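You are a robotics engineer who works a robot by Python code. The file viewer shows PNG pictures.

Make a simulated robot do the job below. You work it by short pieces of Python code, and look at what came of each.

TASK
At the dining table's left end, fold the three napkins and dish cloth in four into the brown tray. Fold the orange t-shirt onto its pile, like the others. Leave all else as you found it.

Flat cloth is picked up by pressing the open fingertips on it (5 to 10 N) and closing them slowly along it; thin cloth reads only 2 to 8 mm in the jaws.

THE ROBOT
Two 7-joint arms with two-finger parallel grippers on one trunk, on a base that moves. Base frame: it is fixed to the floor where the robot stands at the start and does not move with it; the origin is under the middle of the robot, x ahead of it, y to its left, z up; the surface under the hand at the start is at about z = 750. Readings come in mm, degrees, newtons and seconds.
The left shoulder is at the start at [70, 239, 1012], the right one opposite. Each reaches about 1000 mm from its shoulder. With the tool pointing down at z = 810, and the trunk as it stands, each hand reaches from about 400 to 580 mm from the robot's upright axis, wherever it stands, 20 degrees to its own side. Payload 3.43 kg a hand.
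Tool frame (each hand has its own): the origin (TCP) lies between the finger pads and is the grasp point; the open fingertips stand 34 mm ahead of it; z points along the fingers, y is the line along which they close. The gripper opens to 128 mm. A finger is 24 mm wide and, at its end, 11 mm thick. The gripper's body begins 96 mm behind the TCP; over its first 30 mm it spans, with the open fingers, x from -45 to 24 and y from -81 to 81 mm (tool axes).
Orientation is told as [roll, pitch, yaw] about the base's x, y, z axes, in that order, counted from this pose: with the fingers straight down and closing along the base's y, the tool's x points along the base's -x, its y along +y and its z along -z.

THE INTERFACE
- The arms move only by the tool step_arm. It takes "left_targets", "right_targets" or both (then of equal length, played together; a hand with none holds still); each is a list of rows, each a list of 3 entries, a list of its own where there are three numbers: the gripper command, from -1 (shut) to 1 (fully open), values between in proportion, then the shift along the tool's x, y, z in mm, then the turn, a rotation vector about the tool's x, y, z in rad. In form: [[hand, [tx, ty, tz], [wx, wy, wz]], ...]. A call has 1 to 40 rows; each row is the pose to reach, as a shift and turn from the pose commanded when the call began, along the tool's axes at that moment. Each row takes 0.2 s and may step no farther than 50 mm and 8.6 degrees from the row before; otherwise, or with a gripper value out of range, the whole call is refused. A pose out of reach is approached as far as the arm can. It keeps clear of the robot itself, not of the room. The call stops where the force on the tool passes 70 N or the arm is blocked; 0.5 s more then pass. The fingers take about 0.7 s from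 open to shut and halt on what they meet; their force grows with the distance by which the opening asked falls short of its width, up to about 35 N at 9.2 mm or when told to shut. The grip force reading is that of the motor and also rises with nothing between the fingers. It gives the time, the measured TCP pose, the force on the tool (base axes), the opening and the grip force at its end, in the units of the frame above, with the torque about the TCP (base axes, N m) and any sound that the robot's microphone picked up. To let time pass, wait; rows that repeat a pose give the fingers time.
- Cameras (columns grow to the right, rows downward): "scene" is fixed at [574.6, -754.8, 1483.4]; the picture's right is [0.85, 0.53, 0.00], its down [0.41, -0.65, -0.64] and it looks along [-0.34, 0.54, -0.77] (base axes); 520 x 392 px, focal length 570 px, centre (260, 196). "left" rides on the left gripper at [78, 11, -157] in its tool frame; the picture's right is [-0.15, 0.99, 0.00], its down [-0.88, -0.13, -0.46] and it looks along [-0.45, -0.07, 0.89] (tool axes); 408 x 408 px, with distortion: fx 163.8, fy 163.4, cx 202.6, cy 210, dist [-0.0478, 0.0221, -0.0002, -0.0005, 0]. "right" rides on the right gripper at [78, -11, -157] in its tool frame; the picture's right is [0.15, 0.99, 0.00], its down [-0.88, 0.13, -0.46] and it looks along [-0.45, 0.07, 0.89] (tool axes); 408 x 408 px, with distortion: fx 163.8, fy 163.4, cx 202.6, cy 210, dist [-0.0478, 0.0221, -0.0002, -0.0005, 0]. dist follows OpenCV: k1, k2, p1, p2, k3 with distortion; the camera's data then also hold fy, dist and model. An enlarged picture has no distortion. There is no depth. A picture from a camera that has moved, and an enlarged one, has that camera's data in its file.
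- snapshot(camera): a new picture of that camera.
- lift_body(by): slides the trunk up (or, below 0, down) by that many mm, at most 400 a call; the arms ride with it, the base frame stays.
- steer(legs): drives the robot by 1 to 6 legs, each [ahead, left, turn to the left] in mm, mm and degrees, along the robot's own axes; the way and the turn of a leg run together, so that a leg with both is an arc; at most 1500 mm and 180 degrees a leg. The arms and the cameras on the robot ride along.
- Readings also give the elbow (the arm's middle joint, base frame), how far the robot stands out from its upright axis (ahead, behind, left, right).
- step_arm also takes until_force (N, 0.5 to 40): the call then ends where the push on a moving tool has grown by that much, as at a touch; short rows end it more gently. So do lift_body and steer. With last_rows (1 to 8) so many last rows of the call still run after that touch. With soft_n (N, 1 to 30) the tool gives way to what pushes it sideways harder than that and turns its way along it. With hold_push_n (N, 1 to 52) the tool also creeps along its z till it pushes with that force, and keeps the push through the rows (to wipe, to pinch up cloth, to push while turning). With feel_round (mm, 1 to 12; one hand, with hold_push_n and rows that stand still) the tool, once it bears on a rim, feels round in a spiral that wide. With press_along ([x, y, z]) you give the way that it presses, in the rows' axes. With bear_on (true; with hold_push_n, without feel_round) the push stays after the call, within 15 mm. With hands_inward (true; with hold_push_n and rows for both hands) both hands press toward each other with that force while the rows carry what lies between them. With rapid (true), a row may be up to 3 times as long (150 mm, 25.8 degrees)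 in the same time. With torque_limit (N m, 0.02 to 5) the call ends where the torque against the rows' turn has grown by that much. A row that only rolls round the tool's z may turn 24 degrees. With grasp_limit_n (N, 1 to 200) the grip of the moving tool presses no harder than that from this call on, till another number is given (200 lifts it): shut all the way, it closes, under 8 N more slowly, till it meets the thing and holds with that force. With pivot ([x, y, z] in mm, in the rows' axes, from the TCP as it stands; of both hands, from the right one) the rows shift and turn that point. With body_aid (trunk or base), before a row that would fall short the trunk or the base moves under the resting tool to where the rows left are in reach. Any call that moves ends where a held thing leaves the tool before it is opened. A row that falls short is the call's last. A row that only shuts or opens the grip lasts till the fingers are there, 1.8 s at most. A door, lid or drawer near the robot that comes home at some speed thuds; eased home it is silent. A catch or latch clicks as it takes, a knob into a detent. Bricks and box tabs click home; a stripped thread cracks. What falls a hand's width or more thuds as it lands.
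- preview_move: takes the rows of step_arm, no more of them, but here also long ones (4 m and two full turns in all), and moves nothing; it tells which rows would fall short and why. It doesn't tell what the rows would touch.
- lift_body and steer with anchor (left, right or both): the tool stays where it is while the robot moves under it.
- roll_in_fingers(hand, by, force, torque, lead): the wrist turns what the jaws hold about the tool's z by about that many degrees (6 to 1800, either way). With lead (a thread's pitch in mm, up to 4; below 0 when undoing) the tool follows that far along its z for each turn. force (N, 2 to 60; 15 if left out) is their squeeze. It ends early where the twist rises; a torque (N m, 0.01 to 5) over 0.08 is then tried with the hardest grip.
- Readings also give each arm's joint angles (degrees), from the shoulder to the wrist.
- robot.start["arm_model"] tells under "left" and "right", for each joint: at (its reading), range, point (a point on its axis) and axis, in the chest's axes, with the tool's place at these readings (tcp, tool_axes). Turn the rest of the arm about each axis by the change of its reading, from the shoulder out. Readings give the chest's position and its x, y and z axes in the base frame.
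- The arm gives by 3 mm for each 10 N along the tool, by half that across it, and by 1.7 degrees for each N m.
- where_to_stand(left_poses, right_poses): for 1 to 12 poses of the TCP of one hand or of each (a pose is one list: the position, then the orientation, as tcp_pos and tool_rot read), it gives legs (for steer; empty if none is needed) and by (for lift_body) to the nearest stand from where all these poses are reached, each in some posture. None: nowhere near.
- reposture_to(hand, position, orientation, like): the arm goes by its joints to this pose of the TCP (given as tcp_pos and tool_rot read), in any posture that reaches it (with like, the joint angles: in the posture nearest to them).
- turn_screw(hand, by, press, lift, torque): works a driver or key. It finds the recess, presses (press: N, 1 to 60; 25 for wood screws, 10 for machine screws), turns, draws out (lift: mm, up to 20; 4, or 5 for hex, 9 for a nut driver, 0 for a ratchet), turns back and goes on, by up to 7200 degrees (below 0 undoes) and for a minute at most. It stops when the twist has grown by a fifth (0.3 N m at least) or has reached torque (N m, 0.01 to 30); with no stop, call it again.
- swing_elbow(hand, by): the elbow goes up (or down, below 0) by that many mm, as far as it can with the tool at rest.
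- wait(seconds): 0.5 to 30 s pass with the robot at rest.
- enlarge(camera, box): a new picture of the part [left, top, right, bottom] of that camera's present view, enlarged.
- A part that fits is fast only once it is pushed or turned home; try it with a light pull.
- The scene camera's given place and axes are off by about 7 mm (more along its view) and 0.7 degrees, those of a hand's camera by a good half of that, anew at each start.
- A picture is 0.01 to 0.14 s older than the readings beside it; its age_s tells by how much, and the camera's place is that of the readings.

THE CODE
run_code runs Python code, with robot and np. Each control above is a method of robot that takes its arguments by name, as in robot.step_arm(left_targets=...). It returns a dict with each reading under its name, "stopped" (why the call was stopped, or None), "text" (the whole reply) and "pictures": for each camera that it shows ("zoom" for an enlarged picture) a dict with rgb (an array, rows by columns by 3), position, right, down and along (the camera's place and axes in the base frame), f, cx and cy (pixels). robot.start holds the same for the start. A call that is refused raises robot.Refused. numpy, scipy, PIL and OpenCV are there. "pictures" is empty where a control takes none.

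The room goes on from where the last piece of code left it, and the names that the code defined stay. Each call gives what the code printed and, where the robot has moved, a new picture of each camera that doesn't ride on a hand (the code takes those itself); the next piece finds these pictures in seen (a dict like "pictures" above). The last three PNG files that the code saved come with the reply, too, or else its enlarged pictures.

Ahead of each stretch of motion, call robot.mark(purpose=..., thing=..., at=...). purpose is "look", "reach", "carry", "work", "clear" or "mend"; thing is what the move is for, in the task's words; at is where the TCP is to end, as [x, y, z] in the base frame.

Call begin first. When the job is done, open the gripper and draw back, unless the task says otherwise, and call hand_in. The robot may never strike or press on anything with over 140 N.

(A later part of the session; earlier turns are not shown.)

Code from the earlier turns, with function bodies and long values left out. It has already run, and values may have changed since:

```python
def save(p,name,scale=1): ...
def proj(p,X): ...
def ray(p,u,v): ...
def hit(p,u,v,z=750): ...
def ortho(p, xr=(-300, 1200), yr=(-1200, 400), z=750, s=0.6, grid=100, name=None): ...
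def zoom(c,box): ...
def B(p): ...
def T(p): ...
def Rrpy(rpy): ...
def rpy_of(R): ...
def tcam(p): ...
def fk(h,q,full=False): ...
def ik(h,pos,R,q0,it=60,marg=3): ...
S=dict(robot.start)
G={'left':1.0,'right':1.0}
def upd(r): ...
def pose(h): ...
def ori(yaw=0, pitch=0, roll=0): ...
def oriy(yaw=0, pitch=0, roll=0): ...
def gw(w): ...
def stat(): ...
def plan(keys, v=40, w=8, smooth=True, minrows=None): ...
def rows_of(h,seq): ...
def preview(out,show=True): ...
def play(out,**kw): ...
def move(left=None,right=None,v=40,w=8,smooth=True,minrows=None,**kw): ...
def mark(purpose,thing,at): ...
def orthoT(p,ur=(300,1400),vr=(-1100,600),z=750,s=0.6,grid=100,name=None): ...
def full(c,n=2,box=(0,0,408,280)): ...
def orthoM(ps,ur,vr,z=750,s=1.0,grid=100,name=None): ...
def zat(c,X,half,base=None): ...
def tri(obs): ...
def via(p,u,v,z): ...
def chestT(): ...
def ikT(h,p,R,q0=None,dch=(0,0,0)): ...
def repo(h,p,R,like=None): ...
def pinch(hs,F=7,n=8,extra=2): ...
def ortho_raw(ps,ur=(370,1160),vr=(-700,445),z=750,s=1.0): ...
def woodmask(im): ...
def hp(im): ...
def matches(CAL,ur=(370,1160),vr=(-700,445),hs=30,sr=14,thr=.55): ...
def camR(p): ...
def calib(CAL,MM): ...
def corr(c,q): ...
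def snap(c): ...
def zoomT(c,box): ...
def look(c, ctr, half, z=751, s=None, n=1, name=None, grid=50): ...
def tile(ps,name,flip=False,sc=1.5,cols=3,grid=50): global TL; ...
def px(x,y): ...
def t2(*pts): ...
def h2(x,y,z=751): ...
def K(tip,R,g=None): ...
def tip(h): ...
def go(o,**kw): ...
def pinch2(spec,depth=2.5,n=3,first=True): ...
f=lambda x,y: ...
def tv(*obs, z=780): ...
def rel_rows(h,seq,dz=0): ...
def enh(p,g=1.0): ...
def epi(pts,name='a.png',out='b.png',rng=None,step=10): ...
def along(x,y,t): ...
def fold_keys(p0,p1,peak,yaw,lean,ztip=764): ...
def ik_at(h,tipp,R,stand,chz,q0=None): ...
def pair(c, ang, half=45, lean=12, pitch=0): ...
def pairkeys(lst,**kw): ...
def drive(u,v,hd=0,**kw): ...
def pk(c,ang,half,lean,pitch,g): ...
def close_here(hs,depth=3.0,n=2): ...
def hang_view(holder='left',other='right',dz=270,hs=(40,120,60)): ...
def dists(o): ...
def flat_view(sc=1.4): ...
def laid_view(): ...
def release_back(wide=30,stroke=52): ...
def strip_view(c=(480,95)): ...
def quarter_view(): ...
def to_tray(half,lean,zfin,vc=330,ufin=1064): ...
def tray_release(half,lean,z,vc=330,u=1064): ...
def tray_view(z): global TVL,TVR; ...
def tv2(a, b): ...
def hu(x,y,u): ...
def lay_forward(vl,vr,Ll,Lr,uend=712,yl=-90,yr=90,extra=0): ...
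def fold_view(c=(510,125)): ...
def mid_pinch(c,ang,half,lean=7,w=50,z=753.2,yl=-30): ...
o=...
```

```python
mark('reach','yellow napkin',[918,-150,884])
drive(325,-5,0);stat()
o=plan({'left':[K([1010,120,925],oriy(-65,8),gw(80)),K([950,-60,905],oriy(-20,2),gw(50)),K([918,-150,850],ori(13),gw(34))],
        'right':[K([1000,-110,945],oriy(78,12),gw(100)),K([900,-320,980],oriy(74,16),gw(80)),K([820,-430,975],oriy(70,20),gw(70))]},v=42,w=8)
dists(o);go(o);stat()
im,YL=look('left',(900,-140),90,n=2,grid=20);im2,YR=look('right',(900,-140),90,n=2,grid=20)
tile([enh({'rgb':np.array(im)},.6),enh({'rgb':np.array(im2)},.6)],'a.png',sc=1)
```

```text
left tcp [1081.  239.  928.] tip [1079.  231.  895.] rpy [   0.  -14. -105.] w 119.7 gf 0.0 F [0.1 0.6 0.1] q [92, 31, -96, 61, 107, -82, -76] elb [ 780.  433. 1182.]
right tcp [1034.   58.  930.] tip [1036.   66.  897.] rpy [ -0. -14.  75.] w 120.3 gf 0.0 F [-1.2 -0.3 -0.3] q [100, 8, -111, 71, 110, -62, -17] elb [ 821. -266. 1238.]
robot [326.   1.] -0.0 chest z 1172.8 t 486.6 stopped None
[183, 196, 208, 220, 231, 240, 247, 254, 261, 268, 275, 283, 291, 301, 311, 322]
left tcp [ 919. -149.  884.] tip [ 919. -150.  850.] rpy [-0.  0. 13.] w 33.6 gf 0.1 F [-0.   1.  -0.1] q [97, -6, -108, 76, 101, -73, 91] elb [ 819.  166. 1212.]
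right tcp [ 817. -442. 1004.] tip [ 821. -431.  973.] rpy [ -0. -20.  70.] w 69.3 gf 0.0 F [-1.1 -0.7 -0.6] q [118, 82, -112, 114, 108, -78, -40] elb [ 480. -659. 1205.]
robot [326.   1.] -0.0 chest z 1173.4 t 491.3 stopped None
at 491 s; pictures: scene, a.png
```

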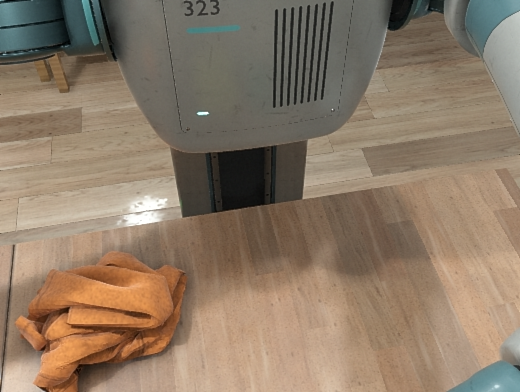

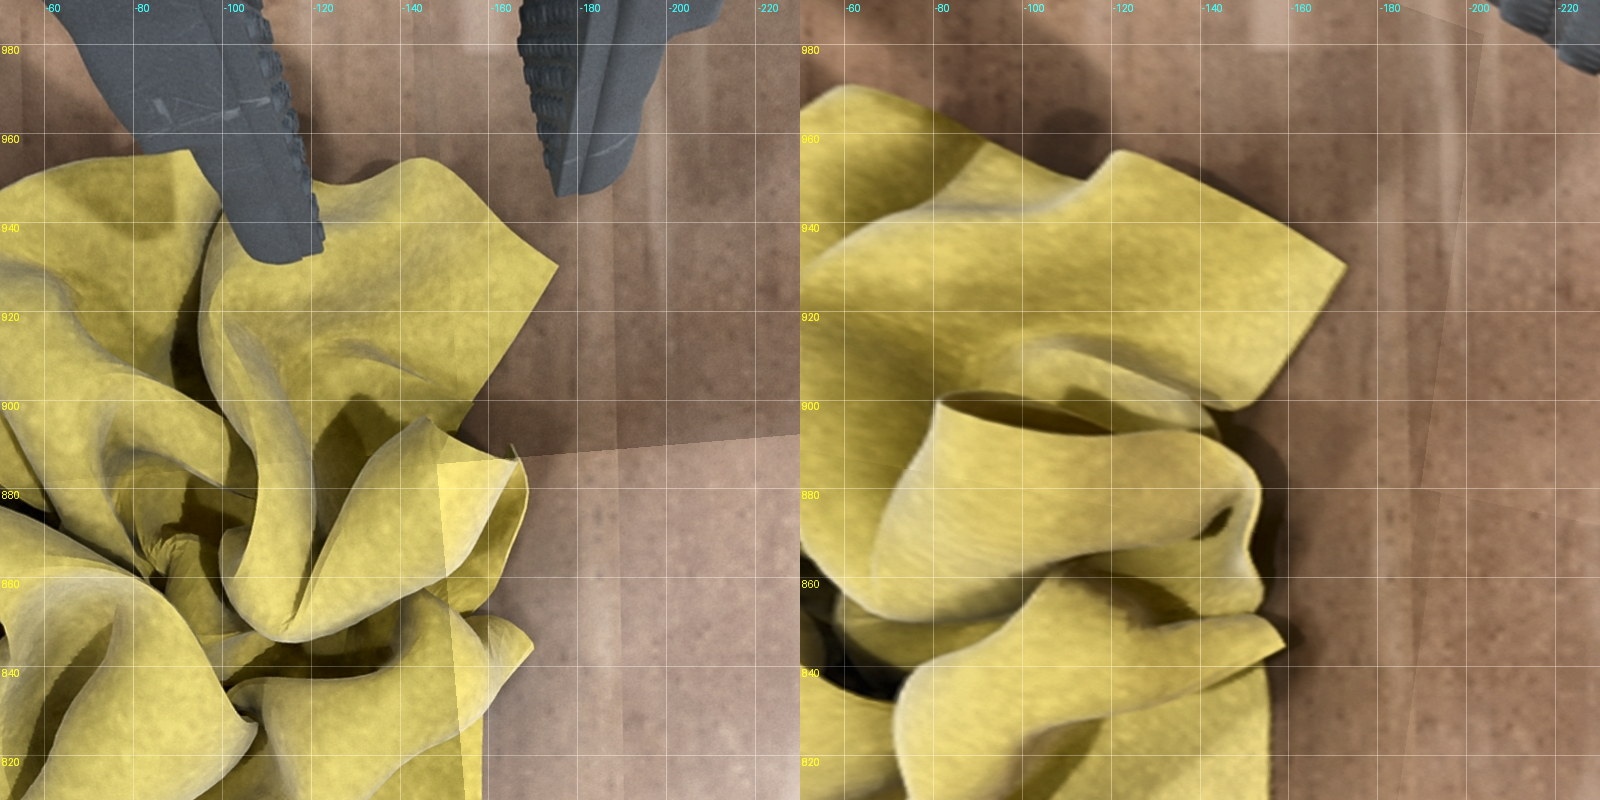

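```python
tile([enh(zat('left',[922,-145,755],32)),enh(zat('right',[922,-145,755],20))],'a.png',sc=2)
```

```text
at 491 s; pictures: a.png
```

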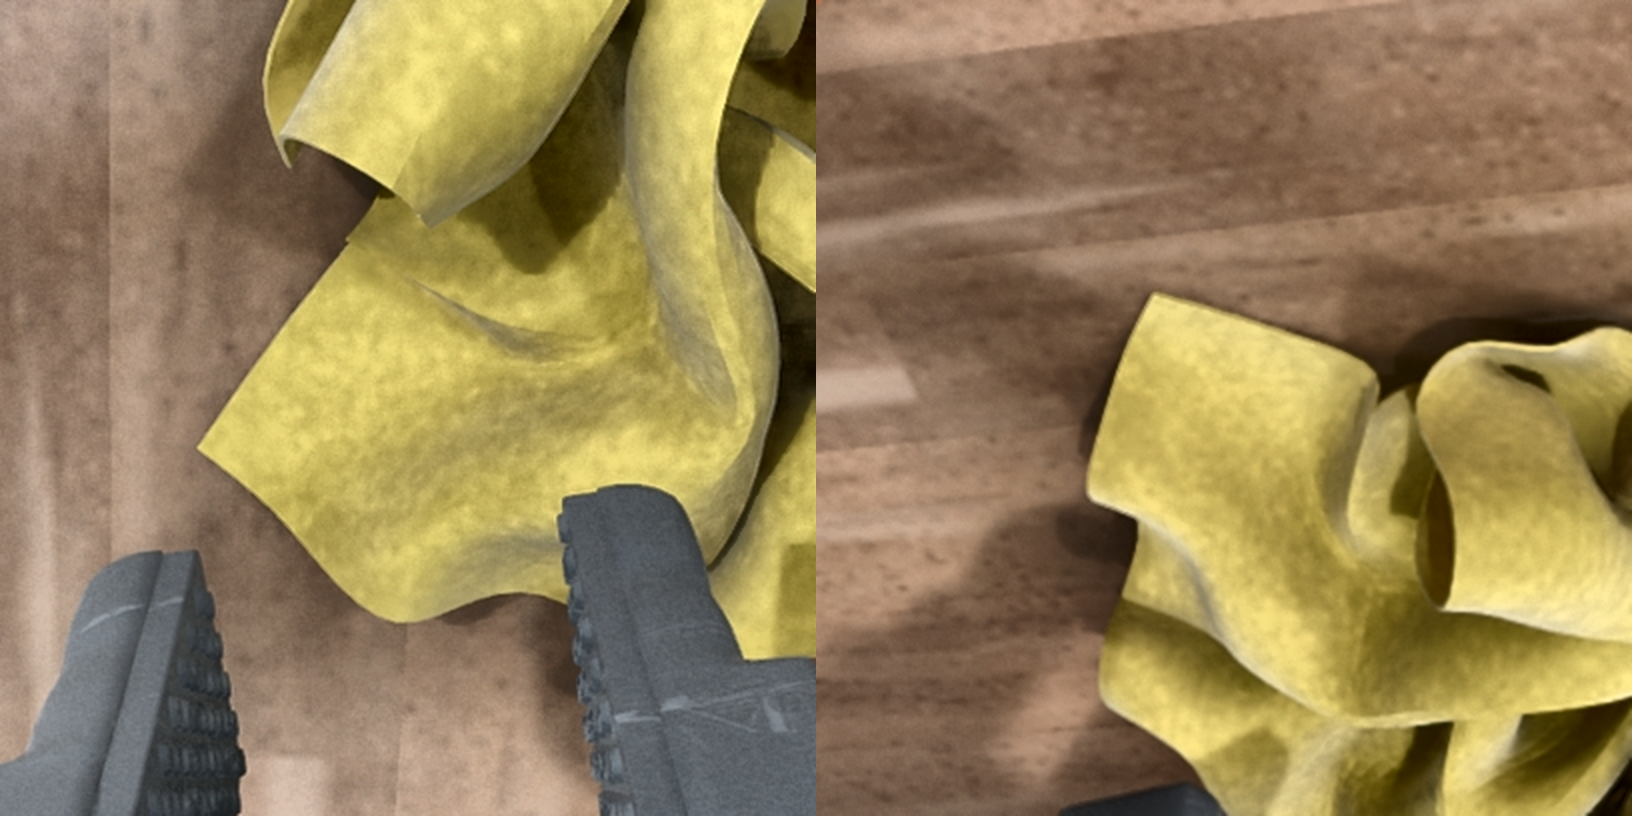

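```python
print(t2((198,447),(1154,294)))
print(t2((400,621),(1090,495)))
print(t2((347,241),(1372,375)))
print(t2((610,350),(1350,555)))
print(h2(198,447,752),h2(410,280,755),h2(520,345,757))
```

```text
(array([ 929.2, -175.4,  753.6]), [0.0, 0.0])
(array([ 946.4, -145.5,  770.6]), [0.1, 0.1])
(array([ 896.7, -156.4,  758.9]), [0.9, 0.9])
(array([ 906.8, -121.1,  768.6]), [0.1, 0.1])
[ 929.7 -175.6  752. ] [ 903.  -147.6  755. ] [ 910.1 -132.   757. ]
at 491 s; pictures: none, as the robot has not moved
```

```python
mark('reach','yellow napkin',[930,-153,783])
R=ori(2,0,0.8)
go(plan({'left':[K([929,-153,785],R,gw(29))]},v=30))
pinch2({'left':(929.5,-153.5,751,R,29)},depth=2.6,n=3);stat()
tile([enh(zat('left',tip('left')+[-5,0,6],36)),enh(zat('right',tip('left'),20))],'a.png',sc=1.6)
```

```text
left tcp [ 930. -154.  785.] tip [ 930. -154.  751.] rpy [0. 0. 2.] w 0.0 gf 27.0 F [ 0.9 -0.4  5.4] q [88, -9, -113, 67, 97, -68, 77] elb [ 815.  142. 1145.]
right tcp [ 817. -442. 1005.] tip [ 821. -431.  973.] rpy [ -0. -20.  70.] w 69.3 gf 0.1 F [-1.3 -0.8 -0.8] q [118, 82, -112, 114, 108, -78, -40] elb [ 481. -659. 1205.]
robot [326.   1.] -0.0 chest z 1173.1 t 495.2 stopped None
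at 495 s; pictures: scene, a.png
```

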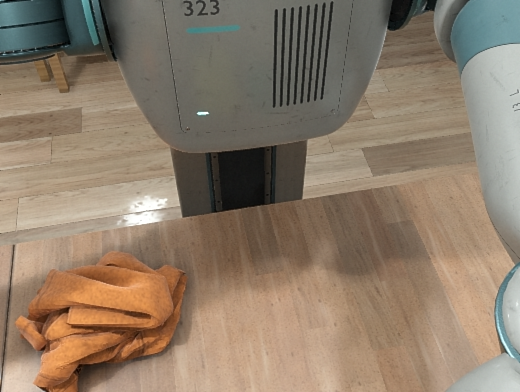

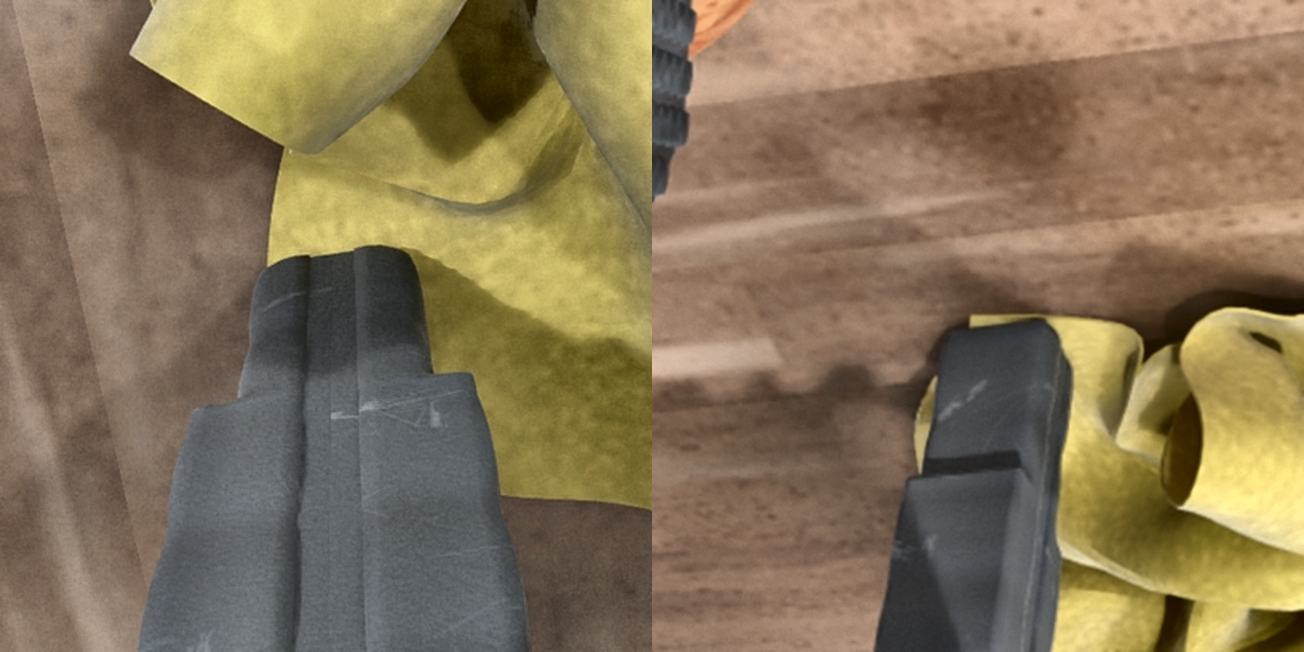

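```python
mark('mend','yellow napkin',[930,-156,805])
go(plan({'left':[K([930,-154,762],R,-1),K([930,-156,771],R,gw(34))]},v=10,minrows=[1,2]));stat()
tile([enh(zat('left',[925,-155,753],42)),enh(zat('right',[925,-155,753],18))],'a.png',sc=2)
```

```text
left tcp [ 929. -156.  803.] tip [ 929. -155.  769.] rpy [1. 0. 2.] w 34.2 gf 0.0 F [ 0.7  0.6 -0.2] q [89, -9, -112, 68, 98, -70, 78] elb [ 815.  141. 1156.]
right tcp [ 817. -442. 1005.] tip [ 821. -431.  973.] rpy [ -0. -20.  70.] w 69.3 gf 0.1 F [-1.2 -0.5 -0.6] q [118, 82, -112, 114, 108, -78, -40] elb [ 480. -659. 1205.]
robot [326.   1.] -0.0 chest z 1173.1 t 496.6 stopped None
at 497 s; pictures: scene, a.png
```

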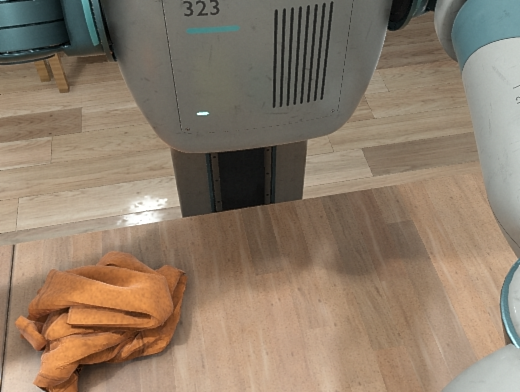

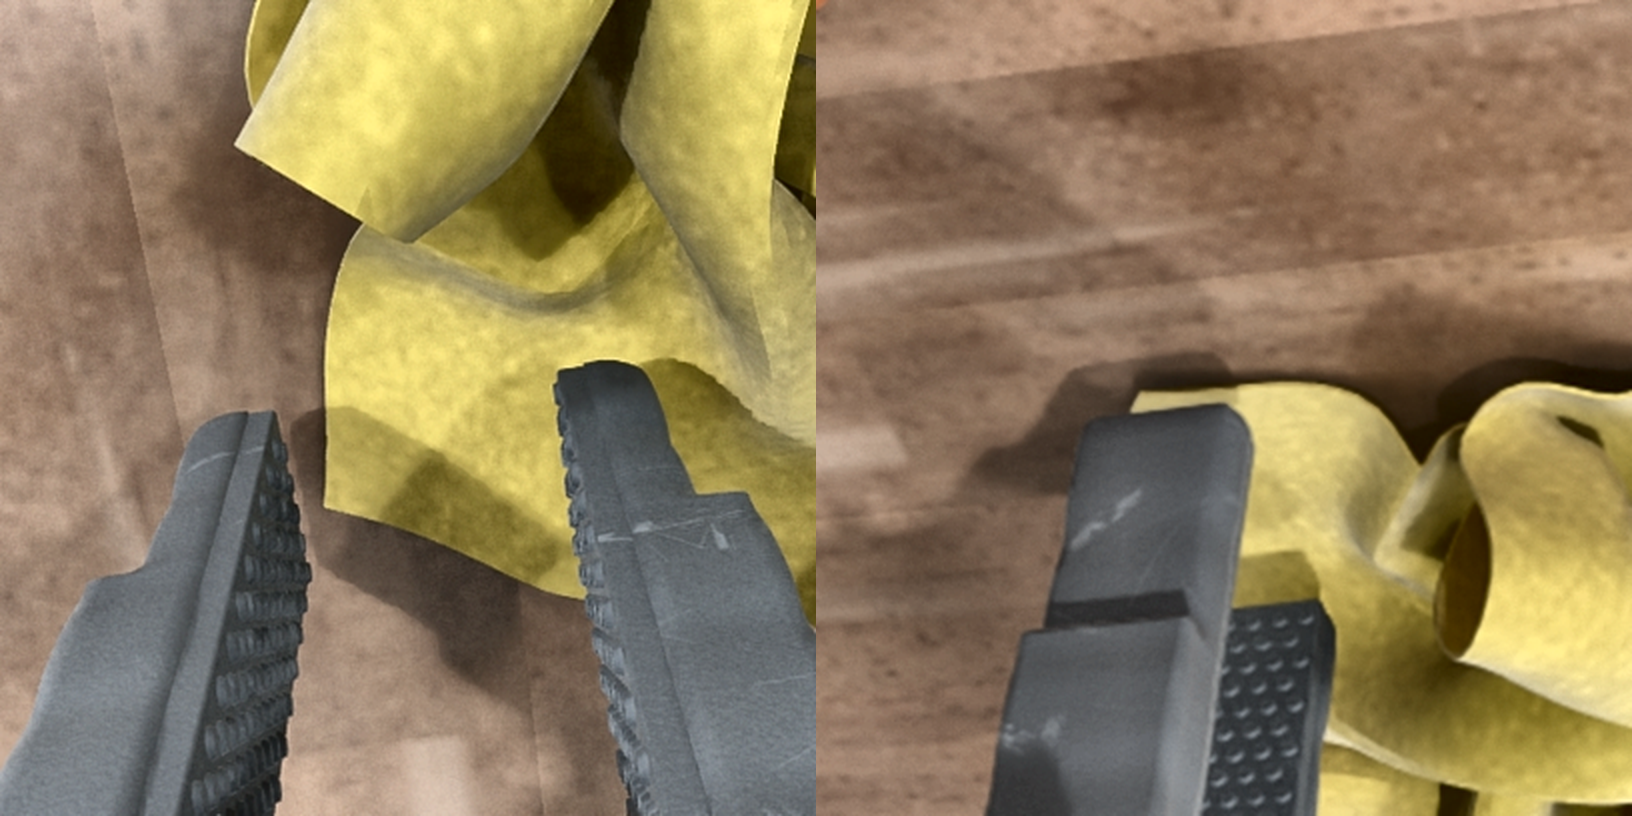

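```python
print(t2((325,507),(1139,392)))
for q in [(325,507),(326,400),(335,280),(450,548),(580,598),(520,310),(620,280),(740,380),(810,440)]: print(q,h2(*q,752))
im,YL=look('left',(925,-140),50,n=1,grid=10,z=752)
tile([enh({'rgb':np.array(im)},.6)],'a.png',sc=1)
```

```text
(array([ 935.5, -169. ,  756.2]), [0.3, 0.3])
(325, 507) [ 937.  -169.4  752. ]
(326, 400) [ 921.3 -167.1  752. ]
(335, 280) [ 905.  -163.7  752. ]
(450, 548) [ 945.3 -152.5  752. ]
(580, 598) [ 955.5 -134.5  752. ]
(520, 310) [ 911.7 -139.8  752. ]
(620, 280) [ 909.1 -126.4  752. ]
(740, 380) [ 924.7 -110.7  752. ]
(810, 440) [ 934.6 -101.1  752. ]
at 497 s; pictures: a.png
```

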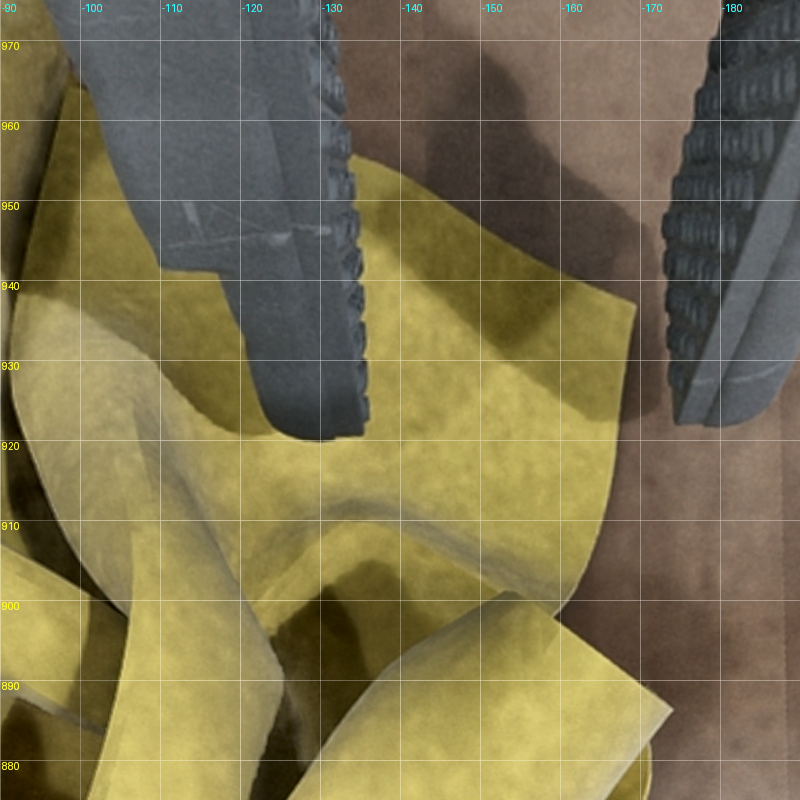

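```python
print([k for k in S.keys()])
r0=upd(robot.wait(seconds=0.5)) if False else None
F0=np.array(S['left_force']) if 'left_force' in S else None
T0={k:S[k] for k in S if 'torque' in k or 'force' in k};print(T0)
mark('mend','yellow napkin',[932,-146,782])
R=ori(9,0,0.2)
go(plan({'left':[K([932,-146,766],R,gw(28)),K([932,-146,755],R,gw(28)),K([932,-146,747.6],R,gw(28))]},v=[12,10,4]));stat()
print({k:S[k] for k in S if 'torque' in k or 'force' in k})
tile([enh(zat('left',[925,-148,753],42)),enh(zat('right',[925,-155,753],18))],'a.png',sc=1.6)
```

```text
['stopped', 'text', 'clock', 'left_tcp_pos', 'left_tool_rot', 'left_force', 'left_torque', 'left_width', 'left_grip_force', 'left_joint angles', 'left_elbow', 'right_tcp_pos', 'right_tool_rot', 'right_force', 'right_torque', 'right_width', 'right_grip_force', 'right_joint angles', 'right_elbow', 'trunk travel left (down, up)', 'robot x, y, heading', 'stands out', 'chest position', 'chest axes', 'pictures', 'arm_model', "left joints allow a turn about the tool's z of", "right joints allow a turn about the tool's z of", 'stopped in row 5 (right hand)', 'left_mean force', 'right_mean force', 'stopped in row 5 (left hand)']
{'left_force': [0.9, -0.1, -0.2], 'left_torque': [0.02, 0.16, -0.01], 'left_grip_force': 0.0, 'right_force': [-1.2, 0.5, -0.6], 'right_torque': [-0.08, -0.22, -0.03], 'right_grip_force': 0.1, 'left_mean force': [0.13, 0.22, -0.56], 'right_mean force': [-1.42, 0.63, -1.8]}
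left tcp [ 932. -146.  785.] tip [ 932. -146.  751.] rpy [ 0. -0.  9.] w 28.2 gf 0.5 F [-0.3  0.8  3.1] q [88, -8, -114, 68, 97, -68, 84] elb [ 817.  151. 1147.]
right tcp [ 817. -441. 1005.] tip [ 821. -430.  973.] rpy [ -0. -20.  70.] w 69.3 gf 0.0 F [-1.7 -0.7 -0.9] q [118, 82, -112, 114, 108, -78, -40] elb [ 480. -659. 1205.]
robot [326.   1.] -0.0 chest z 1173.4 t 497.9 stopped None
{'left_force': [0.4, 0.8, 3.1], 'left_torque': [0.02, -0.03, 0.01], 'left_grip_force': 0.5, 'right_force': [-1.7, 0.8, -0.9], 'right_torque': [-0.11, -0.33, -0.05], 'right_grip_force': 0.0, 'left_mean force': [0.13, 0.22, -0.56], 'right_mean force': [-1.42, 0.63, -1.8]}
at 498 s; pictures: scene, a.png
```

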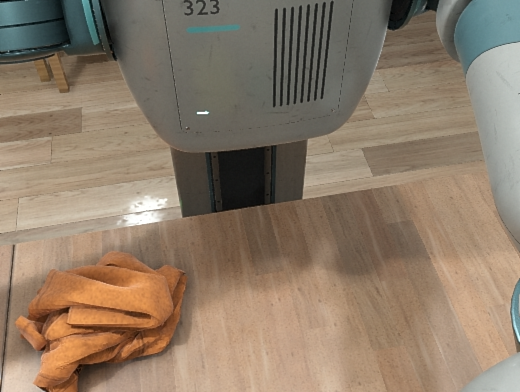

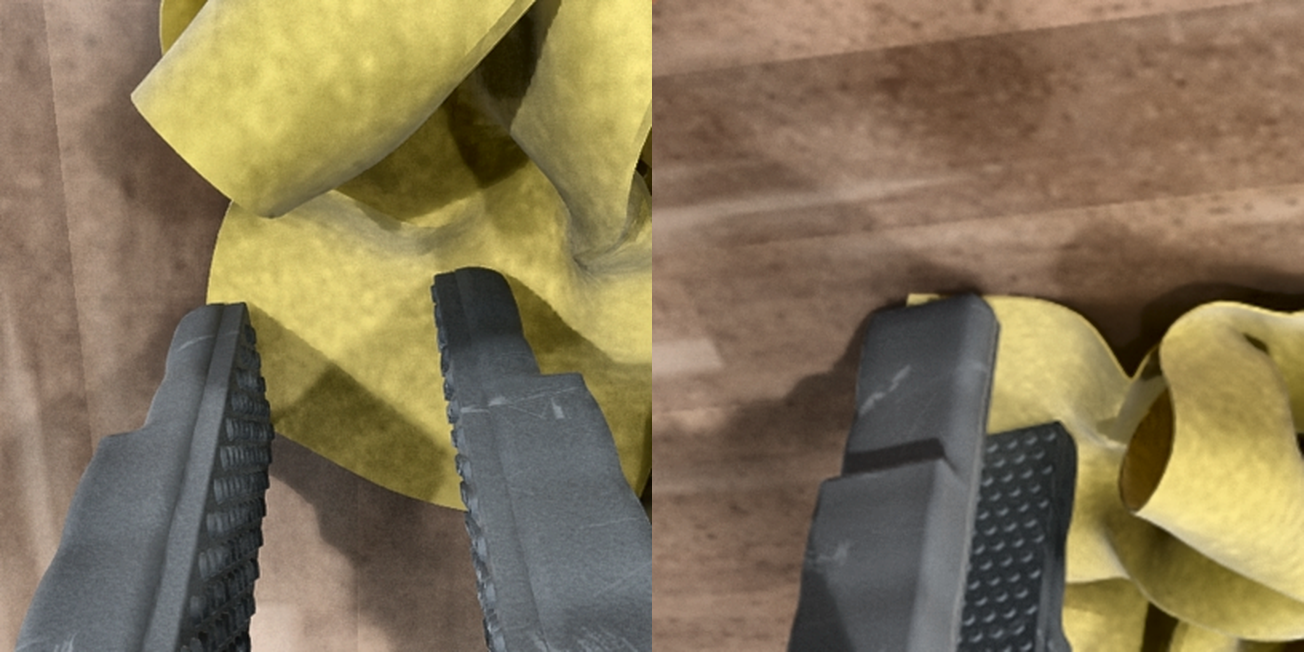

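```python
mark('mend','yellow napkin',[932,-146,784])
z=[0,0,0]
rows=[[gw(28),z,z]]*3+[[gw(w),z,z] for w in(24,20,16,12.5)]+[[-1,z,z]]
r=upd(robot.step_arm(left_targets=rows,hold_push_n=8.5));G['left']=-1;print(r['text'][:300]);stat()
tile([enh(zat('left',[925,-148,753],42)),enh(zat('right',[925,-155,753],18))],'a.png',sc=1.6)
```

```text
clock: 500.8
left_tcp_pos: [530.4, -781.0, 784.6]
left_tool_rot: [0.0, -0.2, -37.9]
left_force: [-0.6, 0.8, 8.9]
left_mean force: [0.28, 0.8, 8.23]
left_torque: [-0.01, 0.07, 0.0]
left_width: 0.0
left_grip_force: 27.7
left_joint angles: [88.0, -8.1, -113.5, 67.9, 96.9, -67.7, 84.1]
left_elbow: [667.
left tcp [ 933. -147.  785.] tip [ 933. -147.  751.] rpy [-0. -0.  9.] w 0.0 gf 27.7 F [-1.   0.1  8.9] q [88, -8, -114, 68, 97, -68, 84] elb [ 817.  149. 1146.]
right tcp [ 816. -442. 1005.] tip [ 820. -431.  973.] rpy [ -0. -20.  70.] w 69.3 gf 0.2 F [-1.8 -0.9 -0.9] q [118, 82, -112, 114, 108, -78, -40] elb [ 481. -659. 1205.]
robot [326.   1.] -0.0 chest z 1173.4 t 500.8 stopped None
at 501 s; pictures: scene, a.png
```

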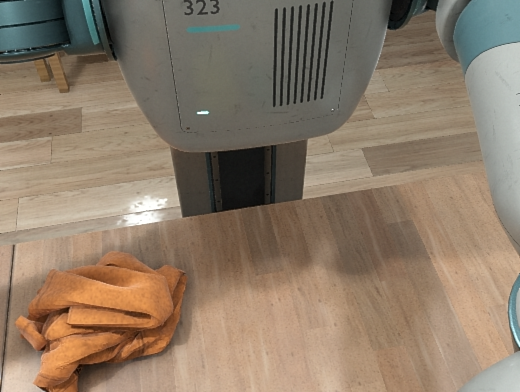

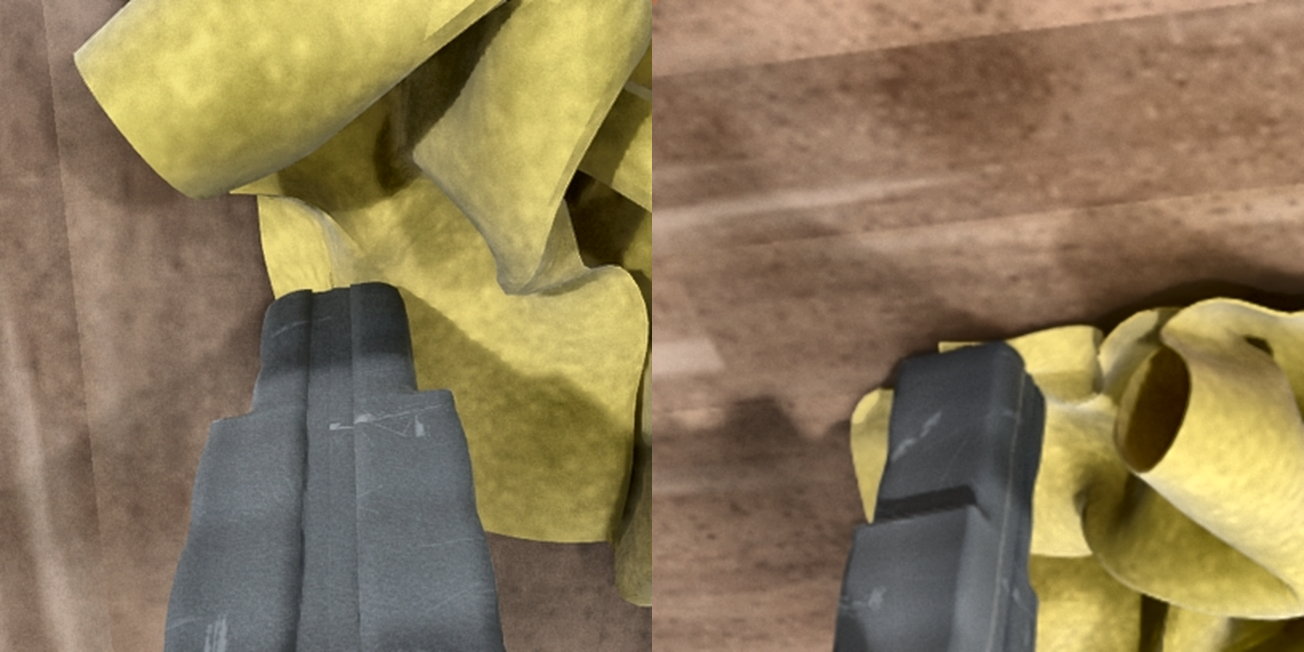

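```python
tile([enh(zat('left',tip('left')+[-14,0,3],18)),enh(zat('right',tip('left'),12))],'a.png',sc=2)
```

```text
at 501 s; pictures: a.png
```

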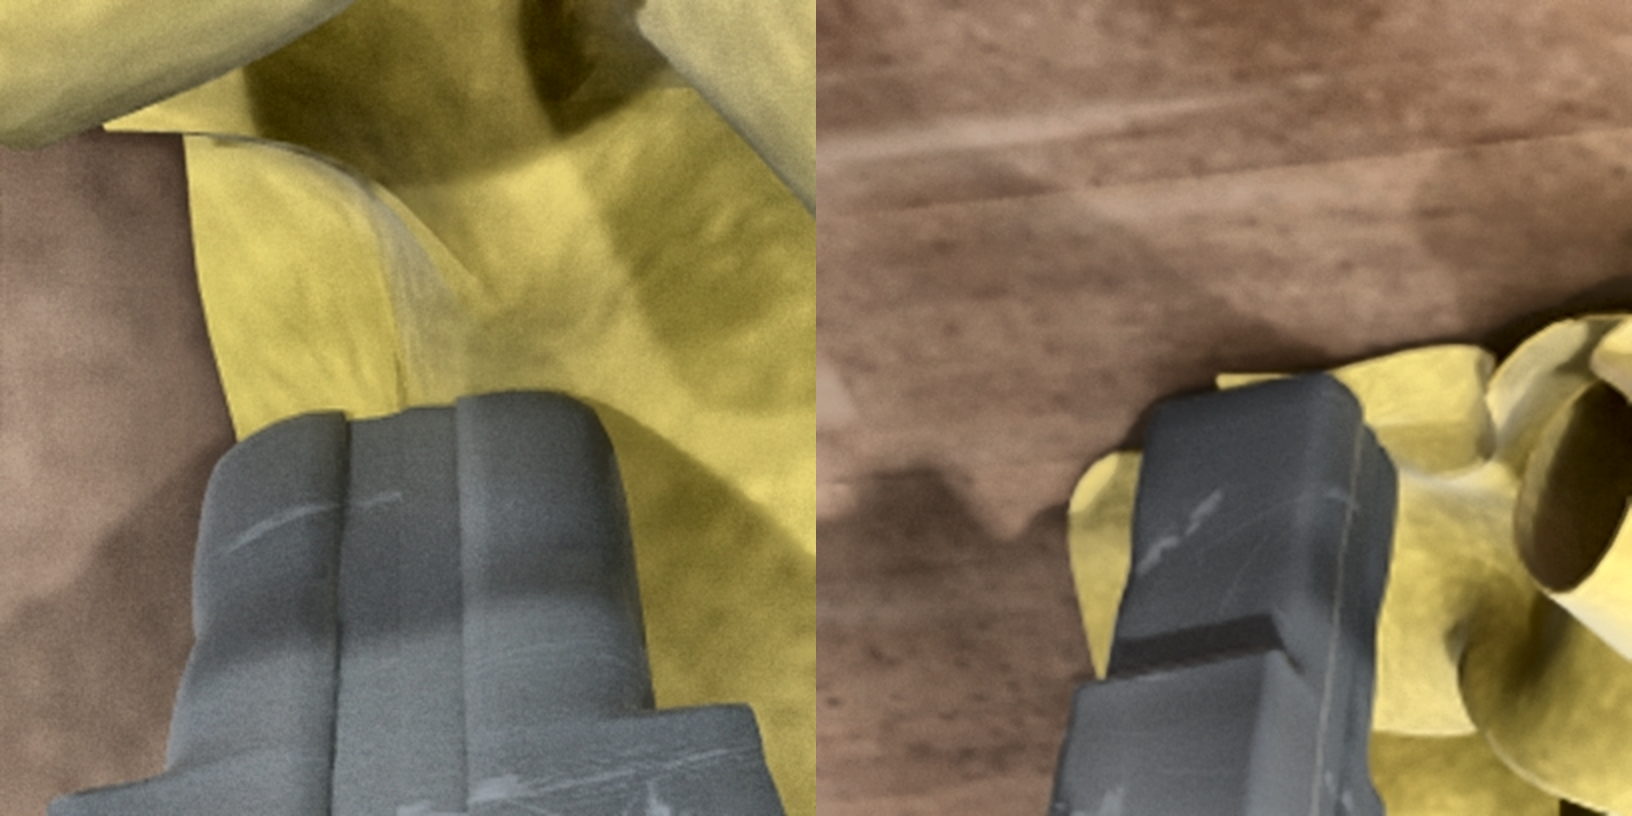

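```python
mark('mend','yellow napkin',[932,-146,806])
go(plan({'left':[K([932,-146,771],R,-1)]},v=10));stat()
tile([enh(zat('left',[925,-148,753],42)),enh(zat('right',[925,-150,758],18))],'a.png',sc=2)
```

```text
left tcp [ 932. -145.  801.] tip [ 932. -145.  767.] rpy [0. 0. 9.] w 0.0 gf 27.1 F [-0.2  0.2 -0.5] q [89, -7, -112, 69, 98, -69, 84] elb [ 819.  154. 1156.]
right tcp [ 817. -442. 1005.] tip [ 821. -431.  973.] rpy [ -0. -20.  70.] w 69.3 gf 0.1 F [-1.9 -1.  -1.3] q [118, 82, -112, 114, 108, -78, -40] elb [ 480. -659. 1205.]
robot [326.   1.] -0.0 chest z 1173.3 t 501.8 stopped None
at 502 s; pictures: scene, a.png
```

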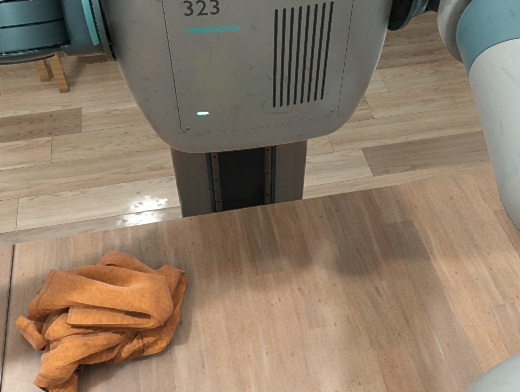

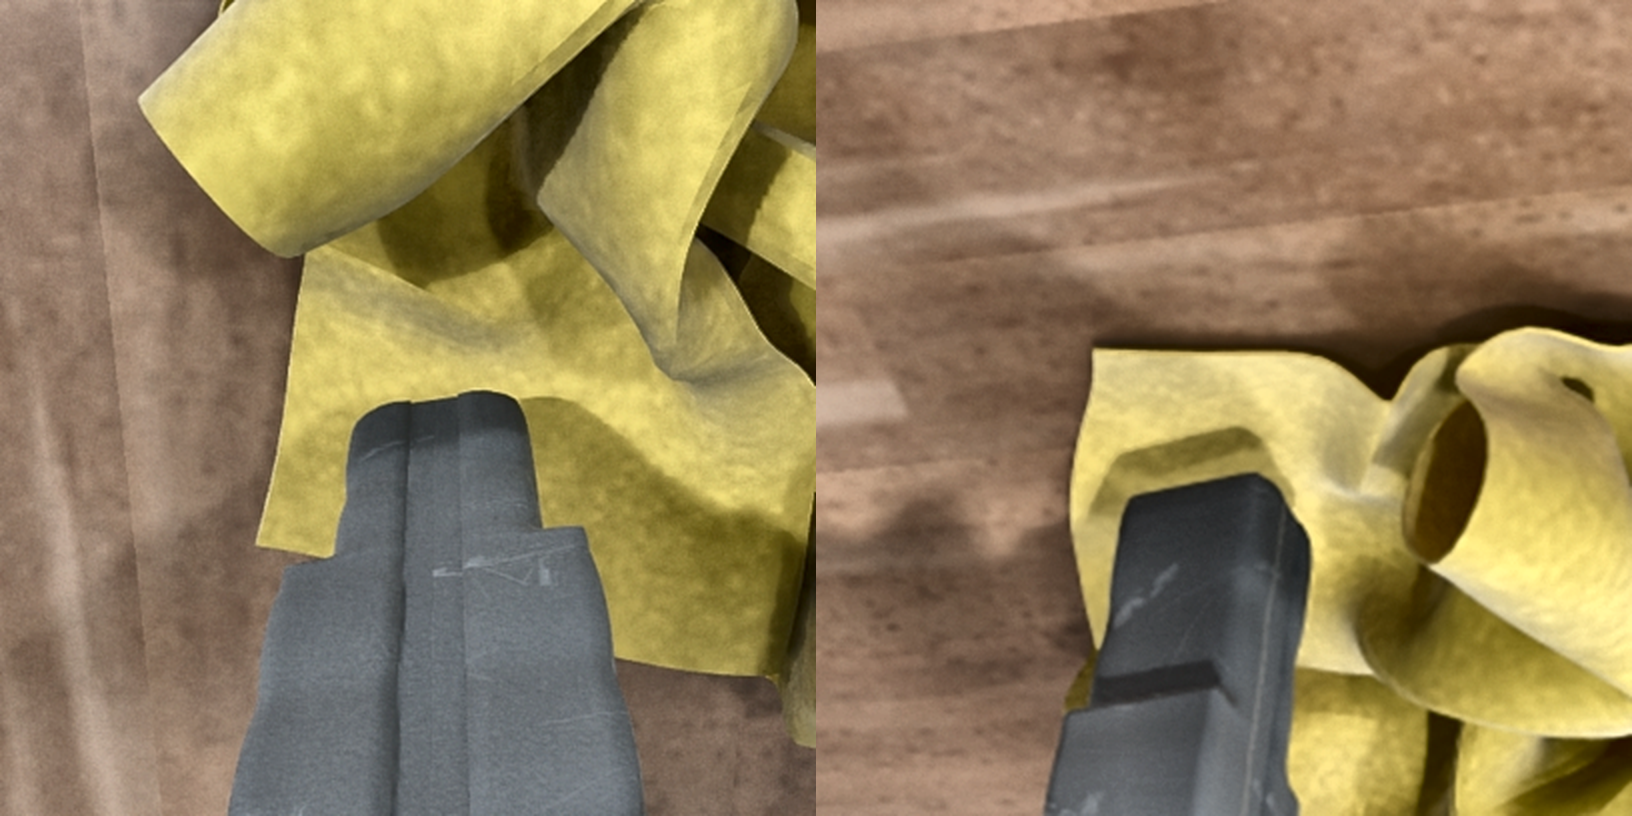

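```python
print(t2((257,545),(1093,348)))
print(t2((672,378),(1358,625)))
for q in [(257,545),(303,260),(620,660),(775,677),(470,345),(672,378),(810,500)]: print(q,h2(*q,753))
for q in [(1093,348),(1072,500),(1098,645),(1300,668),(1365,672),(1350,490)]: print(q,h2(*q,753))
im,YL=look('left',(930,-130),55,n=1,grid=10,z=753);im2,YR=look('right',(930,-130),55,n=1,grid=10,z=753)
tile([enh({'rgb':np.array(im)},.6),enh({'rgb':np.array(im2)},.6)],'b.png',sc=1)
```

```text
(array([ 942.7, -169.6,  756.3]), [0.1, 0.1])
(array([ 912.7, -116.7,  771.6]), [0.2, 0.2])
(257, 545) [ 944. -170.  753.]
(303, 260) [ 903.8 -162.5  753. ]
(620, 660) [ 961.9 -117.9  753. ]
(775, 677) [964.5 -94.9 753. ]
(470, 345) [ 914.8 -140.7  753. ]
(672, 378) [ 919.  -113.7  753. ]
(810, 500) [936.4 -93.1 753. ]
(1093, 348) [ 944.3 -166.   753. ]
(1072, 500) [ 957.8 -130.9  753. ]
(1098, 645) [964.3 -93.1 753. ]
(1300, 668) [931.9 -82.8 753. ]
(1365, 672) [921.3 -80.3 753. ]
(1350, 490) [ 912.9 -127.6  753. ]
at 502 s; pictures: b.png
```

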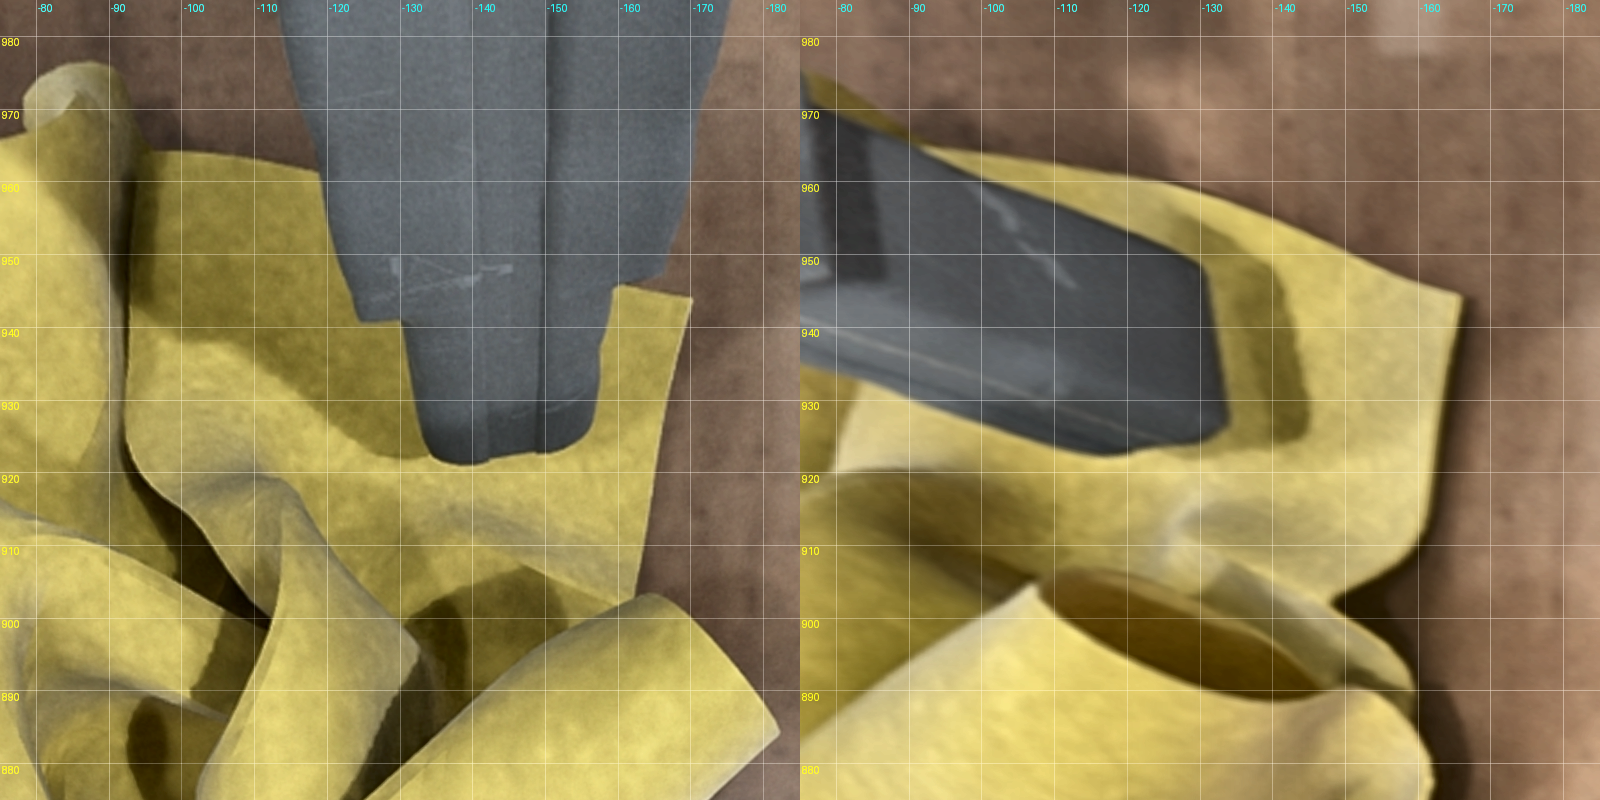

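```python
mark('mend','yellow napkin',[938,-139,784])
R=ori(-8,0,0.4)
go(plan({'left':[K([938,-139.3,769],R,gw(42)),K([938,-139.3,755],R,gw(42)),K([938,-139.3,747],R,gw(42))]},v=[10,10,4],minrows=[3,1,1]));stat()
rows=[[gw(42),z,z]]*2+[[gw(w),z,z] for w in(36,30,24,18,12.5)]+[[-1,z,z]]
r=upd(robot.step_arm(left_targets=rows,hold_push_n=7.5));G['left']=-1;stat()
tile([enh(zat('left',[930,-142,753],42)),enh(zat('right',[930,-145,753],18))],'a.png',sc=1.6)
```

```text
left tcp [ 938. -140.  785.] tip [ 939. -140.  751.] rpy [ 1. -0. -8.] w 41.7 gf 0.1 F [-0.2  1.1  7.5] q [88, -8, -113, 68, 96, -69, 66] elb [ 817.  154. 1144.]
right tcp [ 817. -442. 1005.] tip [ 821. -431.  973.] rpy [ -0. -20.  70.] w 69.3 gf 0.1 F [-1.5 -1.  -1. ] q [118, 82, -112, 114, 108, -78, -40] elb [ 481. -659. 1204.]
robot [326.   1.] -0.0 chest z 1172.8 t 504.0 stopped None
left tcp [ 938. -140.  785.] tip [ 939. -139.  751.] rpy [ 1. -0. -8.] w 2.1 gf 35.2 F [0.9 1.7 7.4] q [88, -8, -113, 68, 96, -69, 67] elb [ 817.  154. 1144.]
right tcp [ 817. -442. 1005.] tip [ 821. -431.  973.] rpy [ -0. -20.  70.] w 69.3 gf 0.0 F [-1.2 -0.9 -0.9] q [118, 82, -112, 114, 108, -78, -40] elb [ 481. -659. 1204.]
robot [326.   1.] -0.0 chest z 1172.8 t 507.2 stopped None
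at 507 s; pictures: scene, a.png
```

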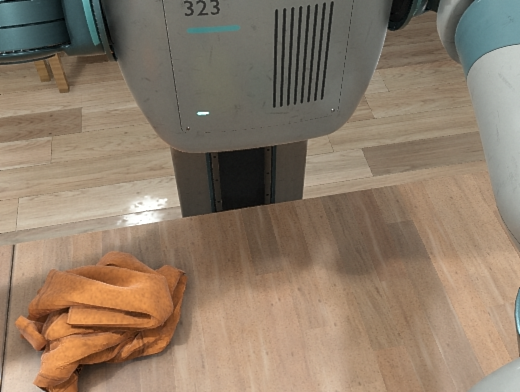

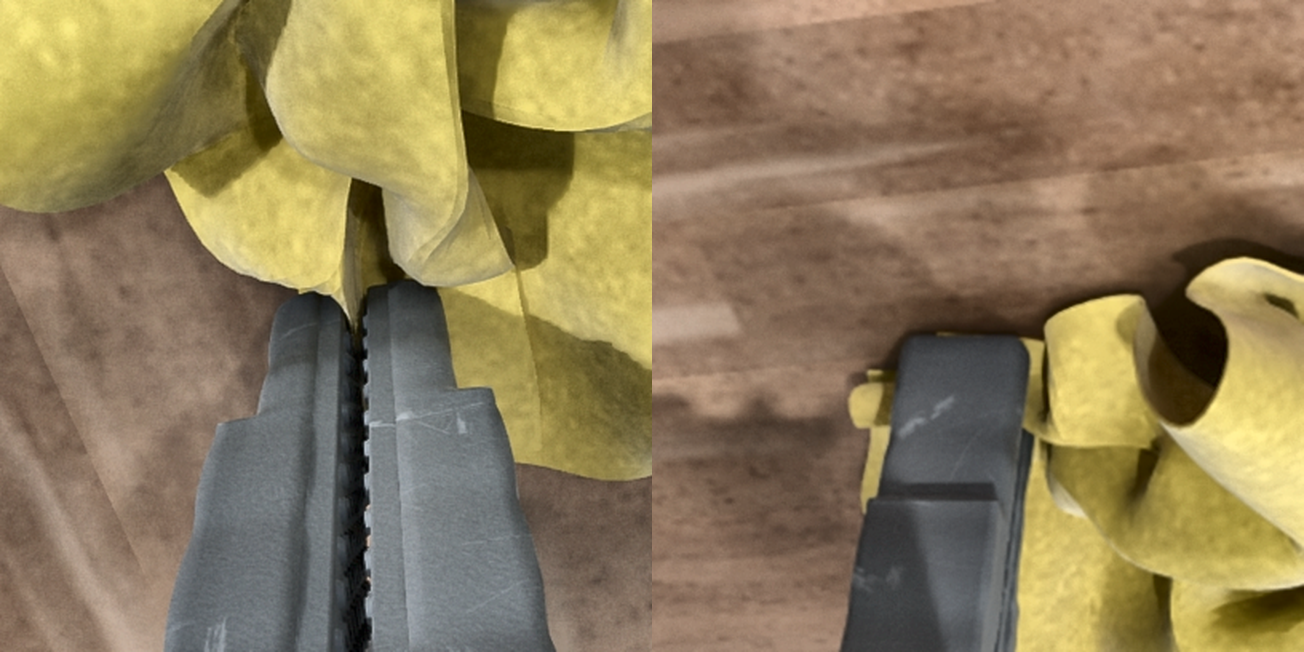

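```python
mark('carry','yellow napkin',[555,125,1249])
o=plan({'left':[K([936,-137,785],ori(-8),-1),K([895,-95,900],ori(-20),-1),K([868,10,1020],ori(-45),-1),K([858,116,1090],ori(-70),-1)],
        'right':[K([823,-425,972],oriy(71,21),gw(70)),K([835,-400,960],oriy(78,30),gw(70)),K([850,-330,930],oriy(85,40),gw(70)),K([858,-250,905],oriy(90,48),gw(70))]},v=[14,28,32,32],w=8)
go(o);stat()
if S['left_width']>0.6:
    upd(robot.lift_body(by=1298-S['chest position'][2]));drive(22,10,0)
    go(plan({'left':[K([555,125,1215],ori(-70),-1)],'right':[K([555,-75,990],oriy(90,48),gw(70))]},v=35));stat()
    import time;time.sleep(2.5);hang_view()
```

```text
left tcp [ 858.  118. 1120.] tip [ 858.  118. 1086.] rpy [ -0.  -0. -70.] w 2.1 gf 34.9 F [ 0.   0.  -0.5] q [114, 32, -93, 108, 112, -93, 7] elb [ 746.  441. 1326.]
right tcp [ 859. -276.  928.] tip [ 859. -251.  905.] rpy [  0. -48.  90.] w 69.3 gf 0.0 F [-1.8 -0.5 -1.7] q [97, 68, -113, 107, 136, -50, -76] elb [ 583. -626. 1186.]
robot [326.   1.] -0.0 chest z 1174.6 t 511.6 stopped None
left tcp [ 554.  125. 1250.] tip [ 554.  125. 1216.] rpy [  0.   0. -70.] w 2.1 gf 35.5 F [ 0.4 -0.4 -0.5] q [114, 31, -92, 106, 112, -94, 6] elb [ 434.  443. 1454.]
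right tcp [ 553. -100. 1014.] tip [553. -75. 991.] rpy [ -0. -48.  90.] w 69.3 gf 0.1 F [-2.  -0.9 -1.5] q [96, 49, -120, 113, 128, -28, -59] elb [ 387. -534. 1317.]
robot [15.  7.] 0.4 chest z 1300.5 t 519.4 stopped None
at 522 s; pictures: scene, a.png
```

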